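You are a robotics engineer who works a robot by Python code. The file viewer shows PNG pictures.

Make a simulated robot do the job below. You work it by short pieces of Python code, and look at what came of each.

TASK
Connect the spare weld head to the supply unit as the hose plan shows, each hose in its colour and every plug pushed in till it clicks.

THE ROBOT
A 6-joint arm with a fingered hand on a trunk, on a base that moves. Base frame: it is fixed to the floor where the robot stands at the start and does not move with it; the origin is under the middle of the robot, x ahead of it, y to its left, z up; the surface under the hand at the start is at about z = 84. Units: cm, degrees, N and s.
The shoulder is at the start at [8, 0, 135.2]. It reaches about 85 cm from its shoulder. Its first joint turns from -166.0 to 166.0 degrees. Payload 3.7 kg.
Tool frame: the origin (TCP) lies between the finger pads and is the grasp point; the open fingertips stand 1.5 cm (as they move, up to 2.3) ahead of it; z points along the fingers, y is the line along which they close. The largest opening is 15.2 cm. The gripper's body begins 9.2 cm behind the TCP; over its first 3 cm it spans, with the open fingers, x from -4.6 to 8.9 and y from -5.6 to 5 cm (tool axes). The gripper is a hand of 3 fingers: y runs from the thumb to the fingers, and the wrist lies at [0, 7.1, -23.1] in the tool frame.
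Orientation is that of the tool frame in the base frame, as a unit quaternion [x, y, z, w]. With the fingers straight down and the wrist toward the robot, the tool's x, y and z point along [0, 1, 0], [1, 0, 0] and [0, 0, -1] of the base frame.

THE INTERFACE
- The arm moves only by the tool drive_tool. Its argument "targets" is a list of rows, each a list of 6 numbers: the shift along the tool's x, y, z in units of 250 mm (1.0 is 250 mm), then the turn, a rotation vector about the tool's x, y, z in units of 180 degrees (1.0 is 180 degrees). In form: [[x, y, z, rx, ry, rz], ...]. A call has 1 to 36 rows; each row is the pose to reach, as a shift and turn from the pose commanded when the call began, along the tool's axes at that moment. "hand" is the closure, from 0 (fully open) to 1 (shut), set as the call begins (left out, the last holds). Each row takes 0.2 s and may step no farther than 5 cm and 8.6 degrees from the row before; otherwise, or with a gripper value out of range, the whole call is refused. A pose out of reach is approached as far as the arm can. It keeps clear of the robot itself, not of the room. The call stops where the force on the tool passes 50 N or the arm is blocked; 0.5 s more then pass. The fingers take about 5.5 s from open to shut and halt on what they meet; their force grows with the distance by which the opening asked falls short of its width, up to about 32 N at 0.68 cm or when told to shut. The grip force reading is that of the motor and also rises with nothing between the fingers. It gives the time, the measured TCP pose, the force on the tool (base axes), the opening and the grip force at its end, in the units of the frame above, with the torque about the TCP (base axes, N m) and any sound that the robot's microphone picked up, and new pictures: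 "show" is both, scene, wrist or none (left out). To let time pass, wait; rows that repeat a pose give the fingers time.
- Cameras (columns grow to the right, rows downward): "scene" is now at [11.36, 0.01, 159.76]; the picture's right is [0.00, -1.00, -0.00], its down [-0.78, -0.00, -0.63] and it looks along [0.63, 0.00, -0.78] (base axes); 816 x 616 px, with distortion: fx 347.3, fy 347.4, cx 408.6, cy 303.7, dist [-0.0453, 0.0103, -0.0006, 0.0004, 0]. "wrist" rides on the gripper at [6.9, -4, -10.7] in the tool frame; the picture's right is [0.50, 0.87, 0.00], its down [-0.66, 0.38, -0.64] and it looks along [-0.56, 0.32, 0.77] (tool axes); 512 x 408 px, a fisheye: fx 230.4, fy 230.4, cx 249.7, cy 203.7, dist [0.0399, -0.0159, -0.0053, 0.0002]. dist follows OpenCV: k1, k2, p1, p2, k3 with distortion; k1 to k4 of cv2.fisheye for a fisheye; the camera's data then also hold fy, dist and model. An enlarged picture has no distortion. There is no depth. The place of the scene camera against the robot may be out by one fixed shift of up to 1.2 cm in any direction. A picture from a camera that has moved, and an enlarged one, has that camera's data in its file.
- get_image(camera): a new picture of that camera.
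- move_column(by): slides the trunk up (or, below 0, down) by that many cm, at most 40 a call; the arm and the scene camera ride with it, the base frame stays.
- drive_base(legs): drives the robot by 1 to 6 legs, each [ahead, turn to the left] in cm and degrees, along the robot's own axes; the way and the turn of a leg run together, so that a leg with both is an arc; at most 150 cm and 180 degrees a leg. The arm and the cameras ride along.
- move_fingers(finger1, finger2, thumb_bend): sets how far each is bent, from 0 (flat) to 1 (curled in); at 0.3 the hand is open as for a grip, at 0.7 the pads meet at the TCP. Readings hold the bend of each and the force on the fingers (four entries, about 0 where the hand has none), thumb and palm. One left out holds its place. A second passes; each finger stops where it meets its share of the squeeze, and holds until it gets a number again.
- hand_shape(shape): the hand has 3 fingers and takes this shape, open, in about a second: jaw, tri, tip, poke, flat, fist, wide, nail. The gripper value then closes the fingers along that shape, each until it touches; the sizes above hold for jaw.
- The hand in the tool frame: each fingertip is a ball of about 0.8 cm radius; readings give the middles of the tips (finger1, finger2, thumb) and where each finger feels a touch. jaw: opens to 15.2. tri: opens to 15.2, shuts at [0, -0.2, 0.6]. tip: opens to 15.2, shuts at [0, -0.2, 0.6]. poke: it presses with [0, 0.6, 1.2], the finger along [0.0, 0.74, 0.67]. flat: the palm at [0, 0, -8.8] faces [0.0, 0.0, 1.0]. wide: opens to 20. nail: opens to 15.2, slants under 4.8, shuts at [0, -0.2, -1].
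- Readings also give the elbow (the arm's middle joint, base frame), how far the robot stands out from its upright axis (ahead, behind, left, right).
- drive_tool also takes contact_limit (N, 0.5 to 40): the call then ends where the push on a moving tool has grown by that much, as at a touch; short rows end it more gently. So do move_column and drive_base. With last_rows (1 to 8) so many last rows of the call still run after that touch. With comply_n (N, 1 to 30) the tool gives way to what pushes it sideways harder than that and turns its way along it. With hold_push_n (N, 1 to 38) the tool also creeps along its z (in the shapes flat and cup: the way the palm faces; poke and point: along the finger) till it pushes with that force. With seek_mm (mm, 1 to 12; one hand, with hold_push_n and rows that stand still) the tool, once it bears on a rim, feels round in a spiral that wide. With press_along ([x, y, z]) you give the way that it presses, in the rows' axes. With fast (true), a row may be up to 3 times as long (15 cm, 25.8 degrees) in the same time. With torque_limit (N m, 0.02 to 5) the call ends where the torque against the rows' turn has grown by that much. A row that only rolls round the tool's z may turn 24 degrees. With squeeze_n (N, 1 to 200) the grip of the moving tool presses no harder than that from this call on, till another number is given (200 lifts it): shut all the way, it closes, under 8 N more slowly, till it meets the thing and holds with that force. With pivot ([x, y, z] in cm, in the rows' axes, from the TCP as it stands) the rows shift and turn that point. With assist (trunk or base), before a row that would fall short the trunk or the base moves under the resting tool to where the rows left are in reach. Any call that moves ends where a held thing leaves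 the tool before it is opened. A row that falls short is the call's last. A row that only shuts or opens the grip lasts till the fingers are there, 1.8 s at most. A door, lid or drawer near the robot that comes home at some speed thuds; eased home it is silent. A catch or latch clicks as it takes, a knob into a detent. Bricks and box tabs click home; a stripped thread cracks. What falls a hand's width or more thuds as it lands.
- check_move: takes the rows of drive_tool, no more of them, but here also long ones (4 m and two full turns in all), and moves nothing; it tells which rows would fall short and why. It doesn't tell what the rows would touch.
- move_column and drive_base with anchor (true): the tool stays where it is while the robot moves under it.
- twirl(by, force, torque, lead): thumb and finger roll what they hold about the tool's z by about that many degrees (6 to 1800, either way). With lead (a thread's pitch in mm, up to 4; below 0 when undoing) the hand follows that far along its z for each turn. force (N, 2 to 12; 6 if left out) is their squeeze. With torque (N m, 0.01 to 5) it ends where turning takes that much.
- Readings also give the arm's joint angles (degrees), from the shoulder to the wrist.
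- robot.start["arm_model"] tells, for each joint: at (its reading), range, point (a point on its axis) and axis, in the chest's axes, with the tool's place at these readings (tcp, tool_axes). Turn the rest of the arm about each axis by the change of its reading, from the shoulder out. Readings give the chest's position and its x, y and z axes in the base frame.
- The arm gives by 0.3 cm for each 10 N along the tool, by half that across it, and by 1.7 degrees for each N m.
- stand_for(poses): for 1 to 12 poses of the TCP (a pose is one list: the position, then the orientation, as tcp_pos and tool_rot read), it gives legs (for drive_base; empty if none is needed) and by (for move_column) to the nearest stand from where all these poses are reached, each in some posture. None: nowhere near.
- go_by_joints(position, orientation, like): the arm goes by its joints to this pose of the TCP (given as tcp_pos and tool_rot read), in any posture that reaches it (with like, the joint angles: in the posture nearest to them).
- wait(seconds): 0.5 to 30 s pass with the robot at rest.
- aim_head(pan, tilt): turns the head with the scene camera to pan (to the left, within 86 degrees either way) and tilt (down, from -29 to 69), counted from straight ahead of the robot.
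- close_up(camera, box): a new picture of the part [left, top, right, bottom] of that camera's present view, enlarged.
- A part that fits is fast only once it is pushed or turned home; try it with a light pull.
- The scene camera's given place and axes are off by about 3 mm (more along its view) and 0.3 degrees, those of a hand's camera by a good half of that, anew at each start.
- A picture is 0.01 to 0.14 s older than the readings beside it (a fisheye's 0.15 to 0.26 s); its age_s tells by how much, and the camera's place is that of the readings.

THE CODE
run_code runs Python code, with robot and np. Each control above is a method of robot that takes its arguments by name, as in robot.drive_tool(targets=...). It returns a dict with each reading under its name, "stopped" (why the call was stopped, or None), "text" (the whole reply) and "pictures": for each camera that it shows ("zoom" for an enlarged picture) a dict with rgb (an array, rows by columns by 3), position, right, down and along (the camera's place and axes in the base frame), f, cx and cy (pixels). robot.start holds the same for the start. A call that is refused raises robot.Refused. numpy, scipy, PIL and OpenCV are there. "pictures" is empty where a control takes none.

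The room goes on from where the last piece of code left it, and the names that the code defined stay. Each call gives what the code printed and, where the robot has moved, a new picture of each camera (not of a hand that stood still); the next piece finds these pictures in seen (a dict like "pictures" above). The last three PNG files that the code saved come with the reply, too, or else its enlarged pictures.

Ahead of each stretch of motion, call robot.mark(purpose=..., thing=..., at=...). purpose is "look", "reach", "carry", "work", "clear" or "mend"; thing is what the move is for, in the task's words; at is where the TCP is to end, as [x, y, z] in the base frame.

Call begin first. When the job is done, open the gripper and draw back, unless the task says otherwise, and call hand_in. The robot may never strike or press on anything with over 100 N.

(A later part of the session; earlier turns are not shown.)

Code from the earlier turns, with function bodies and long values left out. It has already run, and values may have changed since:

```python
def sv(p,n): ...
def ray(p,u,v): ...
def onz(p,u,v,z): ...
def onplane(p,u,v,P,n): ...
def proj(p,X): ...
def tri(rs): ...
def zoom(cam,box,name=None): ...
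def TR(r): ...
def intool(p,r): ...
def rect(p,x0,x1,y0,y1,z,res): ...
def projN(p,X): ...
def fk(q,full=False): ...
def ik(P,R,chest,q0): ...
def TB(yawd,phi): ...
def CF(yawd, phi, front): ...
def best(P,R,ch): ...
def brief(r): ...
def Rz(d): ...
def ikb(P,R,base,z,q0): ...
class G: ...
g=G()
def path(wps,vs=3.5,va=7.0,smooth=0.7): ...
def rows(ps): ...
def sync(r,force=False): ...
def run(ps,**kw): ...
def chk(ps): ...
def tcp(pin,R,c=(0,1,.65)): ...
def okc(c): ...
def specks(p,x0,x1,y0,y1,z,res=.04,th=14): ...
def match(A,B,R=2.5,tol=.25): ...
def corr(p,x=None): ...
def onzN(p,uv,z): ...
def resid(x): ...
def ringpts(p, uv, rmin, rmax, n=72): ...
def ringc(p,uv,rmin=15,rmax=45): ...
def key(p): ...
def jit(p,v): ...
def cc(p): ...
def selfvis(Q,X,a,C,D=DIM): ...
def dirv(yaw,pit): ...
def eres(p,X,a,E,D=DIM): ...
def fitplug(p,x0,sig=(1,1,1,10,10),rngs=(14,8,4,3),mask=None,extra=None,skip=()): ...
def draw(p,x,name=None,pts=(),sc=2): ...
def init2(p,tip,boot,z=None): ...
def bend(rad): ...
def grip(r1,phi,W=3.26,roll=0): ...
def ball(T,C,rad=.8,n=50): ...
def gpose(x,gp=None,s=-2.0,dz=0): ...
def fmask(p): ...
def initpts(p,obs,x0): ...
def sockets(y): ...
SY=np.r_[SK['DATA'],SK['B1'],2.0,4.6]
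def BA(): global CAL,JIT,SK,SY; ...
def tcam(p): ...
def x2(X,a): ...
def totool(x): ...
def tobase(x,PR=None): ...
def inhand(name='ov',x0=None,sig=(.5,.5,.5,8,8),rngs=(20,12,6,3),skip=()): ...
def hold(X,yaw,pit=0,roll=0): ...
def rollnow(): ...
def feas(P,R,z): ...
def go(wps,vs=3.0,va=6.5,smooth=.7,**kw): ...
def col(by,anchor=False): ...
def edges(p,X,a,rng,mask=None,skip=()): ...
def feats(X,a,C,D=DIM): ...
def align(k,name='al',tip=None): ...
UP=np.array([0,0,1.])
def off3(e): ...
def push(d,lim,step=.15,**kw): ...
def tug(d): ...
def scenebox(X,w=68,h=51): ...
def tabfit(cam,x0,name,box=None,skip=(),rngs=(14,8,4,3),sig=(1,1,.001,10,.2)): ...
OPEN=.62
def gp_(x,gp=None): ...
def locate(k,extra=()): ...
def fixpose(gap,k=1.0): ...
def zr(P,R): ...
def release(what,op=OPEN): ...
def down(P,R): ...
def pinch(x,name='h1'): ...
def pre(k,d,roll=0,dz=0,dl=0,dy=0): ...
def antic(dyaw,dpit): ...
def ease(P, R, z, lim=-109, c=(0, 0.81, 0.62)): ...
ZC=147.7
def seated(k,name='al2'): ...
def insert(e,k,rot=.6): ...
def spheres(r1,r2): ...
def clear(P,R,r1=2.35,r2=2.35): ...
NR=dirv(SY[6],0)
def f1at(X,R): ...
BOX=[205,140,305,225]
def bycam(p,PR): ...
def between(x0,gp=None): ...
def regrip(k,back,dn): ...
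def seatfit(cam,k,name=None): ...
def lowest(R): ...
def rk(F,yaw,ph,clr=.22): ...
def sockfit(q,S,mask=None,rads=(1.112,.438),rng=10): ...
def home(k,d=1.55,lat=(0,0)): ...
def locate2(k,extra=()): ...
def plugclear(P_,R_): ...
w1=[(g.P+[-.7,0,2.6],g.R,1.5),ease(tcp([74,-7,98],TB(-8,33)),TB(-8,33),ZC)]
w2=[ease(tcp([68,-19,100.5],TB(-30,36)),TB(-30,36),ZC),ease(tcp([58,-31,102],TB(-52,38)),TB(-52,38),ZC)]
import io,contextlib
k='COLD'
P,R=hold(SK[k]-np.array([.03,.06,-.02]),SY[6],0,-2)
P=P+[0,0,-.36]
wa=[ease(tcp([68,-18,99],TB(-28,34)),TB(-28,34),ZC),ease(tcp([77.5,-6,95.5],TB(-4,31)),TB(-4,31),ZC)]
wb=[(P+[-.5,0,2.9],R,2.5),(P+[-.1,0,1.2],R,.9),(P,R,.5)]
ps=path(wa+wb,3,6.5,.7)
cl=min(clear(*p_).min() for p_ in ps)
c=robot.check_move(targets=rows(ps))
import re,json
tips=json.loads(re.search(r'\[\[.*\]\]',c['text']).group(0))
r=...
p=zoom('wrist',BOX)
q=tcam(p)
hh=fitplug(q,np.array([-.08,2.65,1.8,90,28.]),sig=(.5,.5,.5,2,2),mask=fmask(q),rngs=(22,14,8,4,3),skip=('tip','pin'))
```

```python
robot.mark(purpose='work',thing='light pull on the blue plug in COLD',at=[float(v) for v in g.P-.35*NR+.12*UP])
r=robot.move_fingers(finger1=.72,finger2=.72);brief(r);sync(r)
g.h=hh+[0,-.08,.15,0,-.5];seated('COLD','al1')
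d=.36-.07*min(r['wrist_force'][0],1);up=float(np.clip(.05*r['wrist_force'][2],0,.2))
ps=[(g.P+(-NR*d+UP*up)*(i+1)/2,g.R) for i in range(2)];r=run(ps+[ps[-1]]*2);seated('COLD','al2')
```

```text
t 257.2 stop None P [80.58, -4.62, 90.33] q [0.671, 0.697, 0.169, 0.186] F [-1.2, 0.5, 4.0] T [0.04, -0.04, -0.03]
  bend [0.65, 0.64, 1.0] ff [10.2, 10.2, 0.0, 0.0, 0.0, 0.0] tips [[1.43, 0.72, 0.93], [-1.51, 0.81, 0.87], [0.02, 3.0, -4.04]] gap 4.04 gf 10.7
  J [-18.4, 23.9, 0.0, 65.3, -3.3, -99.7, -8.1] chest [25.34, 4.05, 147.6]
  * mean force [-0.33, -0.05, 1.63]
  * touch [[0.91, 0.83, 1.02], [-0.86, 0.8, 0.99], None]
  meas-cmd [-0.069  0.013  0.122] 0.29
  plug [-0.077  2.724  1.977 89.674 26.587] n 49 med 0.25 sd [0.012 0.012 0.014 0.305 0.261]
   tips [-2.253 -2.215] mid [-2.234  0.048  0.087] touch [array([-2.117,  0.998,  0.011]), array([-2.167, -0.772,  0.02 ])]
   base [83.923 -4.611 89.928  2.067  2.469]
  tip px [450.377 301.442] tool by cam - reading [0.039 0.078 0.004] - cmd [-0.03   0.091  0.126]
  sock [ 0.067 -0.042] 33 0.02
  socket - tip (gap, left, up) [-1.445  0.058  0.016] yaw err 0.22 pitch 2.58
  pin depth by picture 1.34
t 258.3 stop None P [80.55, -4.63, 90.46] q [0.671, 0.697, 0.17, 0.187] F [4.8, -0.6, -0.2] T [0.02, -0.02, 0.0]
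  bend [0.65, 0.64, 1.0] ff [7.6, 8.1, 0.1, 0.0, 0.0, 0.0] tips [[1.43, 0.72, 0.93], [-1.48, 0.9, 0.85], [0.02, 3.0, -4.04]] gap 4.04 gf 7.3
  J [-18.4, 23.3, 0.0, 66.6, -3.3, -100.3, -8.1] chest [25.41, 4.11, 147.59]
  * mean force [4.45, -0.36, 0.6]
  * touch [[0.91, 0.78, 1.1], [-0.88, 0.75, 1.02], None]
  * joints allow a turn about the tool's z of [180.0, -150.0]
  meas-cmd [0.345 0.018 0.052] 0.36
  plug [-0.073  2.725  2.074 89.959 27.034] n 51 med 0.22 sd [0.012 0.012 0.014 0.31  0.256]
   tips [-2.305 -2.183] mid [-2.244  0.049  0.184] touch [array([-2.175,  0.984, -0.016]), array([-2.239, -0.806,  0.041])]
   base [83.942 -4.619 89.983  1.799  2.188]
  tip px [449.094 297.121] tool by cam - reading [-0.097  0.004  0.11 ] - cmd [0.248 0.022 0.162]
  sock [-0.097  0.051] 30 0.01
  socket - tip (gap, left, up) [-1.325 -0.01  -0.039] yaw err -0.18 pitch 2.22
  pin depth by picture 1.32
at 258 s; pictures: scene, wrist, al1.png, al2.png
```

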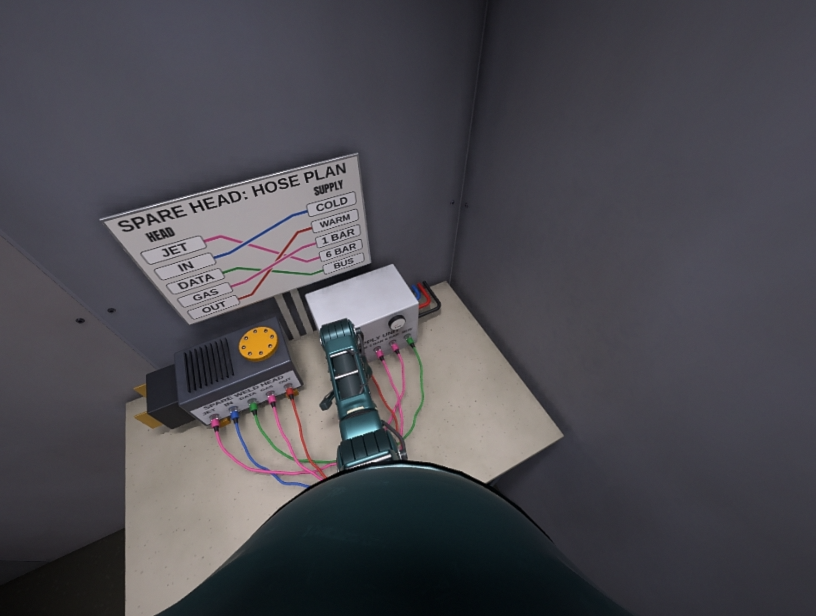

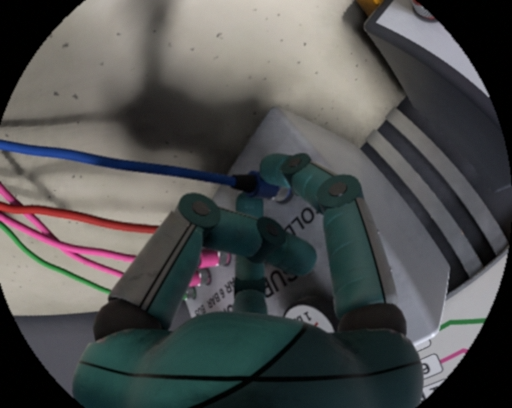

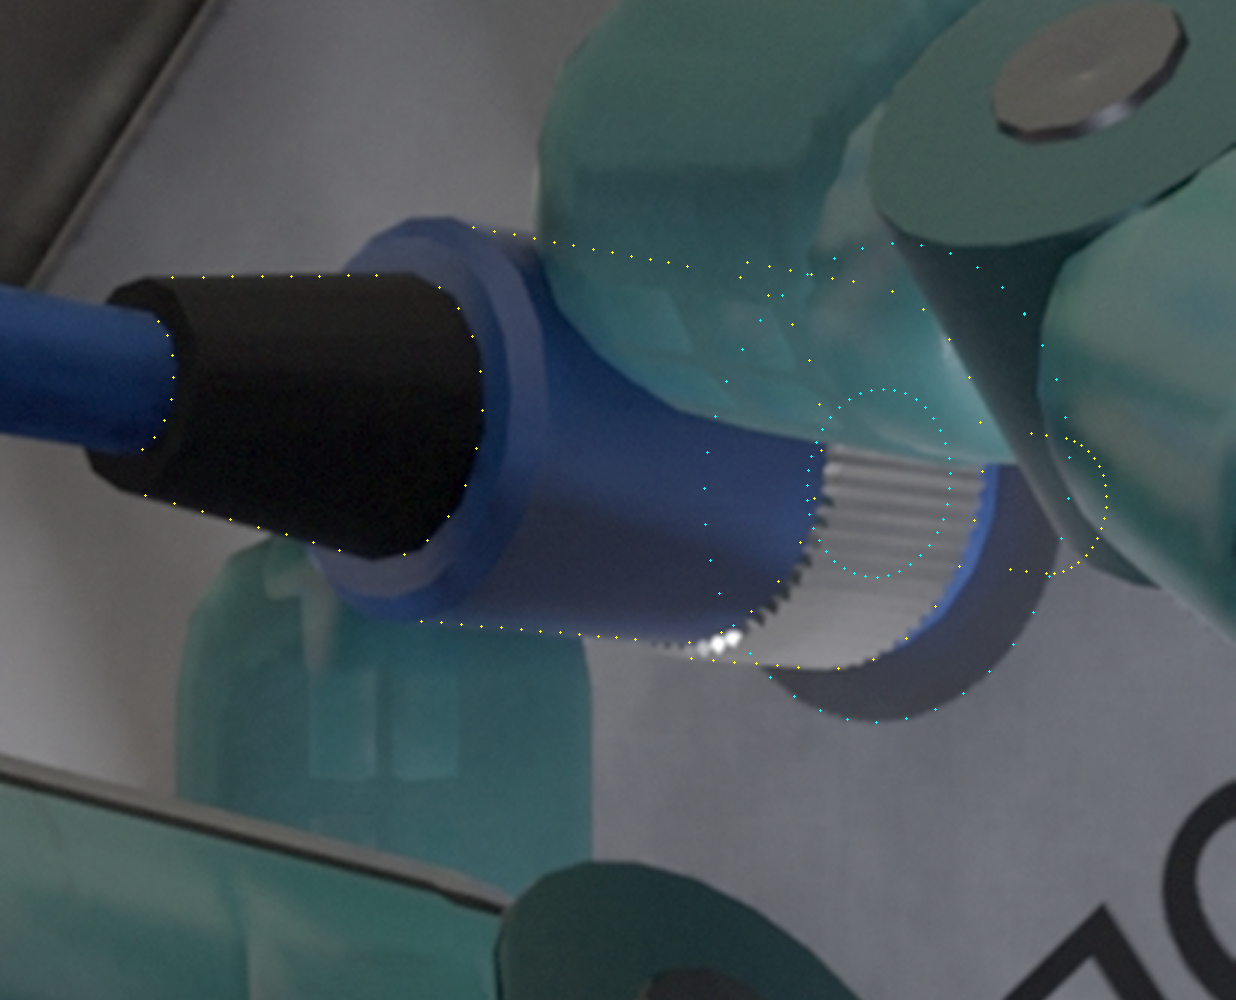

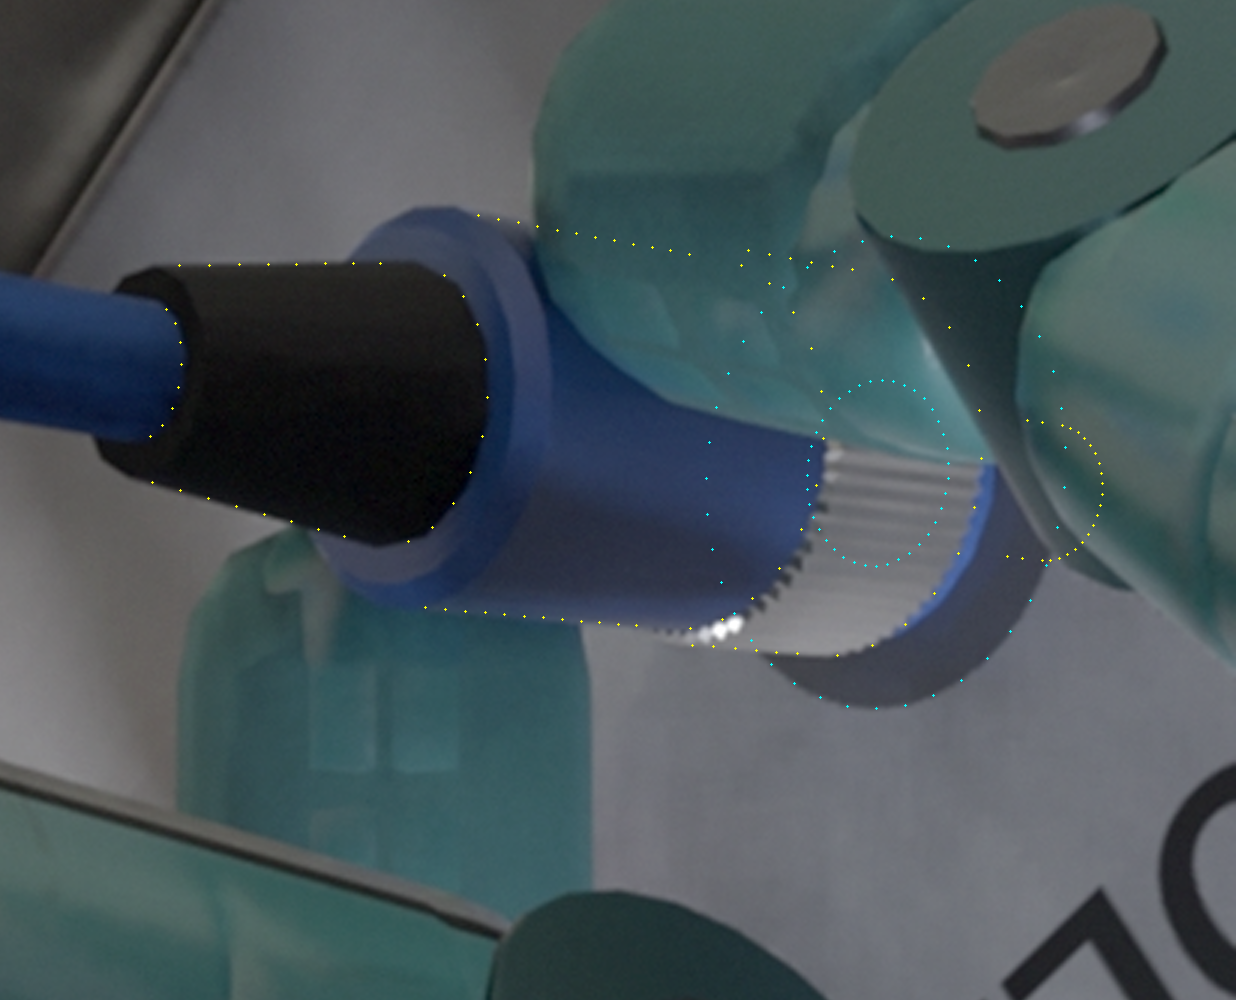

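```python
w1[0]=(g.P+[-.8,0,3.0],g.R,1.5)
cl=[float(clear(*p_).min()) for p_ in path(w1,3,6.5,.7)];print(cl);assert min(cl)>.3
release('blue plug in COLD')
robot.mark(purpose='clear',thing='connected hoses',at=w2[-1][0].tolist())
r=go(w1);r=go(w2,hand=0)
for k_ in ('COLD','WARM','B1','B6','BUS','OUT','GAS','DATA','IN','JET'):
    s=io.StringIO()
    with contextlib.redirect_stdout(s): seatfit('scene',k_)
    print(s.getvalue().strip().split('\n')[-1])
zoom('scene',[125,160,385,355],'plan');_=zoom('scene',[190,315,450,510],'all')
```

```text
[1.3, 1.6, 2.4, 4.0, 6.1, 7.7, 8.5]
t 259.5 stop None P [80.26, -4.63, 90.34] q [0.671, 0.697, 0.17, 0.185] F [0.4, -0.3, 0.3] T [0.02, -0.02, 0.0]
  bend [0.62, 0.62, 1.0] ff [0.0, 0.1, 0.1, 0.1, 0.0, 0.0] tips [[1.94, 1.16, 0.6], [-1.98, 1.23, 0.64], [0.02, 3.0, -4.04]] gap 3.87 gf 0.0
  J [-18.4, 23.1, 0.0, 66.8, -3.3, -100.5, -8.1] chest [25.39, 4.1, 147.61]
  * mean force [0.73, 0.08, 0.09]
  meas-cmd [ 0.055  0.018 -0.068] 0.36
t 261.3 stop None P [72.83, -6.91, 97.81] q [0.703, 0.612, 0.236, 0.276] F [-0.1, 0.3, -0.1] T [-0.02, -0.03, 0.03]
  bend [0.62, 0.62, 1.0] ff [0.0, 0.0, 0.0, 0.0, 0.1, 0.0] tips [[1.94, 1.16, 0.6], [-1.98, 1.23, 0.64], [0.02, 3.0, -4.04]] gap 3.87 gf 0.0
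  J [-13.5, 1.9, 0.0, 108.9, -0.3, -108.2, -3.1] chest [25.4, 4.1, 147.61]
  * joints allow a turn about the tool's z of [170.0, -160.0]
  meas-cmd [ 0.009 -0.076 -0.013] 0.43
t 264.2 stop None P [57.2, -29.94, 101.6] q [0.857, 0.297, 0.138, 0.398] F [0.0, -0.9, 0.1] T [-0.01, -0.01, 0.0]
  bend [0.3, 0.3, 0.3] ff [0.0, 0.0, 0.1, 0.0, 0.0, 0.0] tips [[7.32, 4.21, 0.63], [-7.29, 4.24, 0.58], [-0.02, -8.35, 0.66]] gap 15.11 gf 0.1
  J [26.6, -3.7, 0.0, 120.4, 0.0, -107.0, 0.5] chest [25.41, 4.09, 147.61]
  * joints allow a turn about the tool's z of [230.0, -240.0]
  meas-cmd [-0.084  0.143 -0.085] 0.31
COLD gap to panel 0.001 yaw -0.1 pitch 1.4
WARM gap to panel -0.014 yaw 1.2 pitch -0.8
B1 gap to panel -0.018 yaw -1.0 pitch -0.9
B6 gap to panel -0.022 yaw -1.0 pitch -0.6
BUS gap to panel -0.029 yaw -0.4 pitch -0.1
OUT gap to panel -0.031 yaw -0.3 pitch -0.3
GAS gap to panel -0.028 yaw -0.2 pitch -0.2
DATA gap to panel -0.045 yaw -0.0 pitch -0.0
IN gap to panel -0.044 yaw -0.1 pitch 0.3
JET gap to panel -0.045 yaw 0.1 pitch 0.1
at 264 s; pictures: scene, wrist, plan.png, all.png
```

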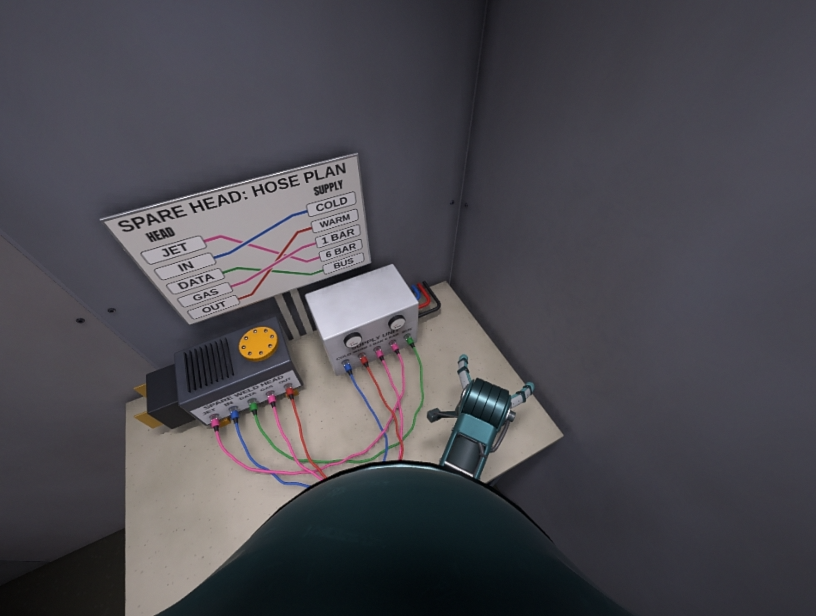

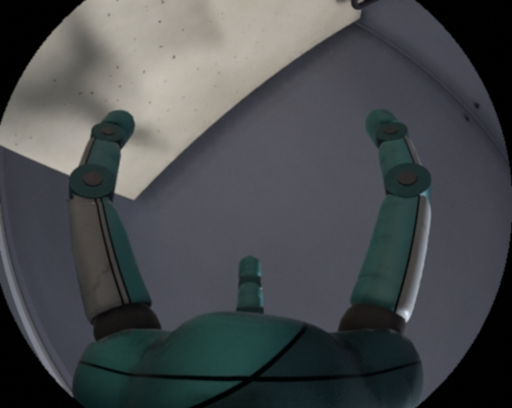

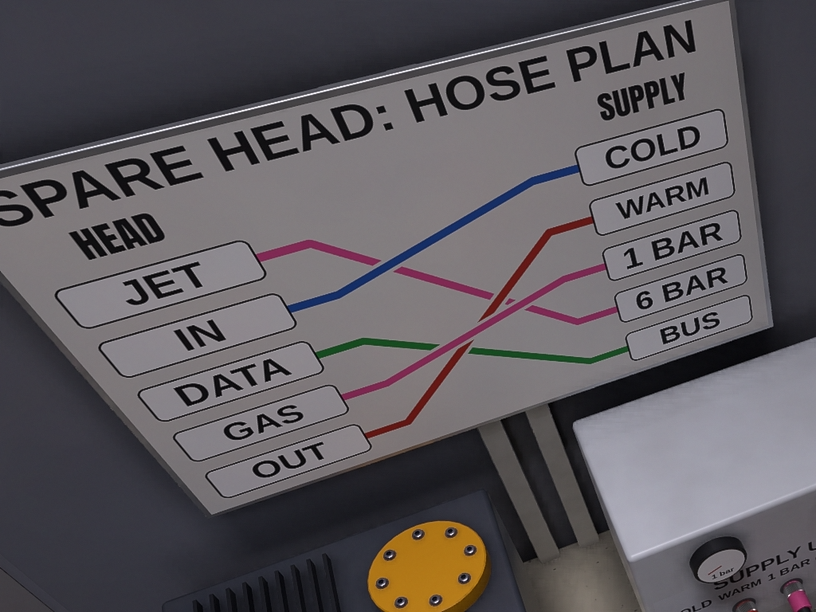

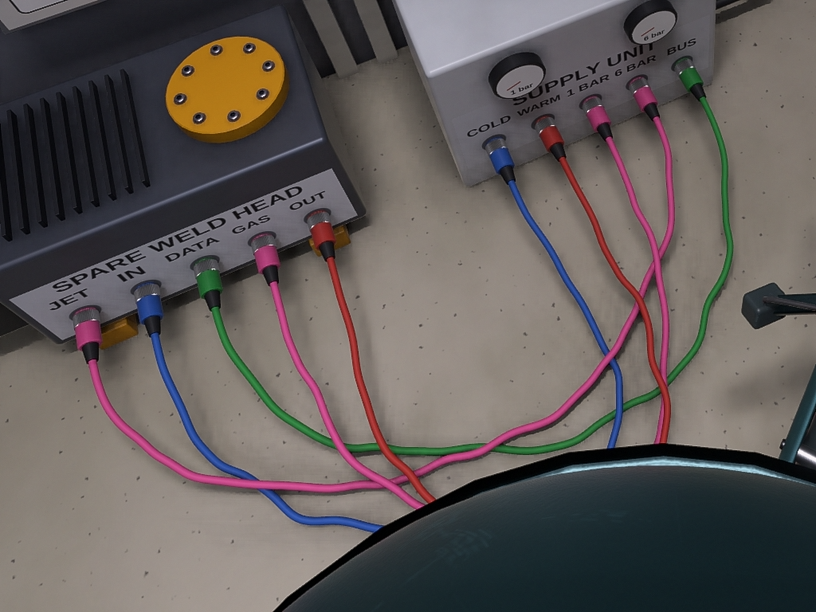

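Request:
hand_in()

```text
Handed in.
```

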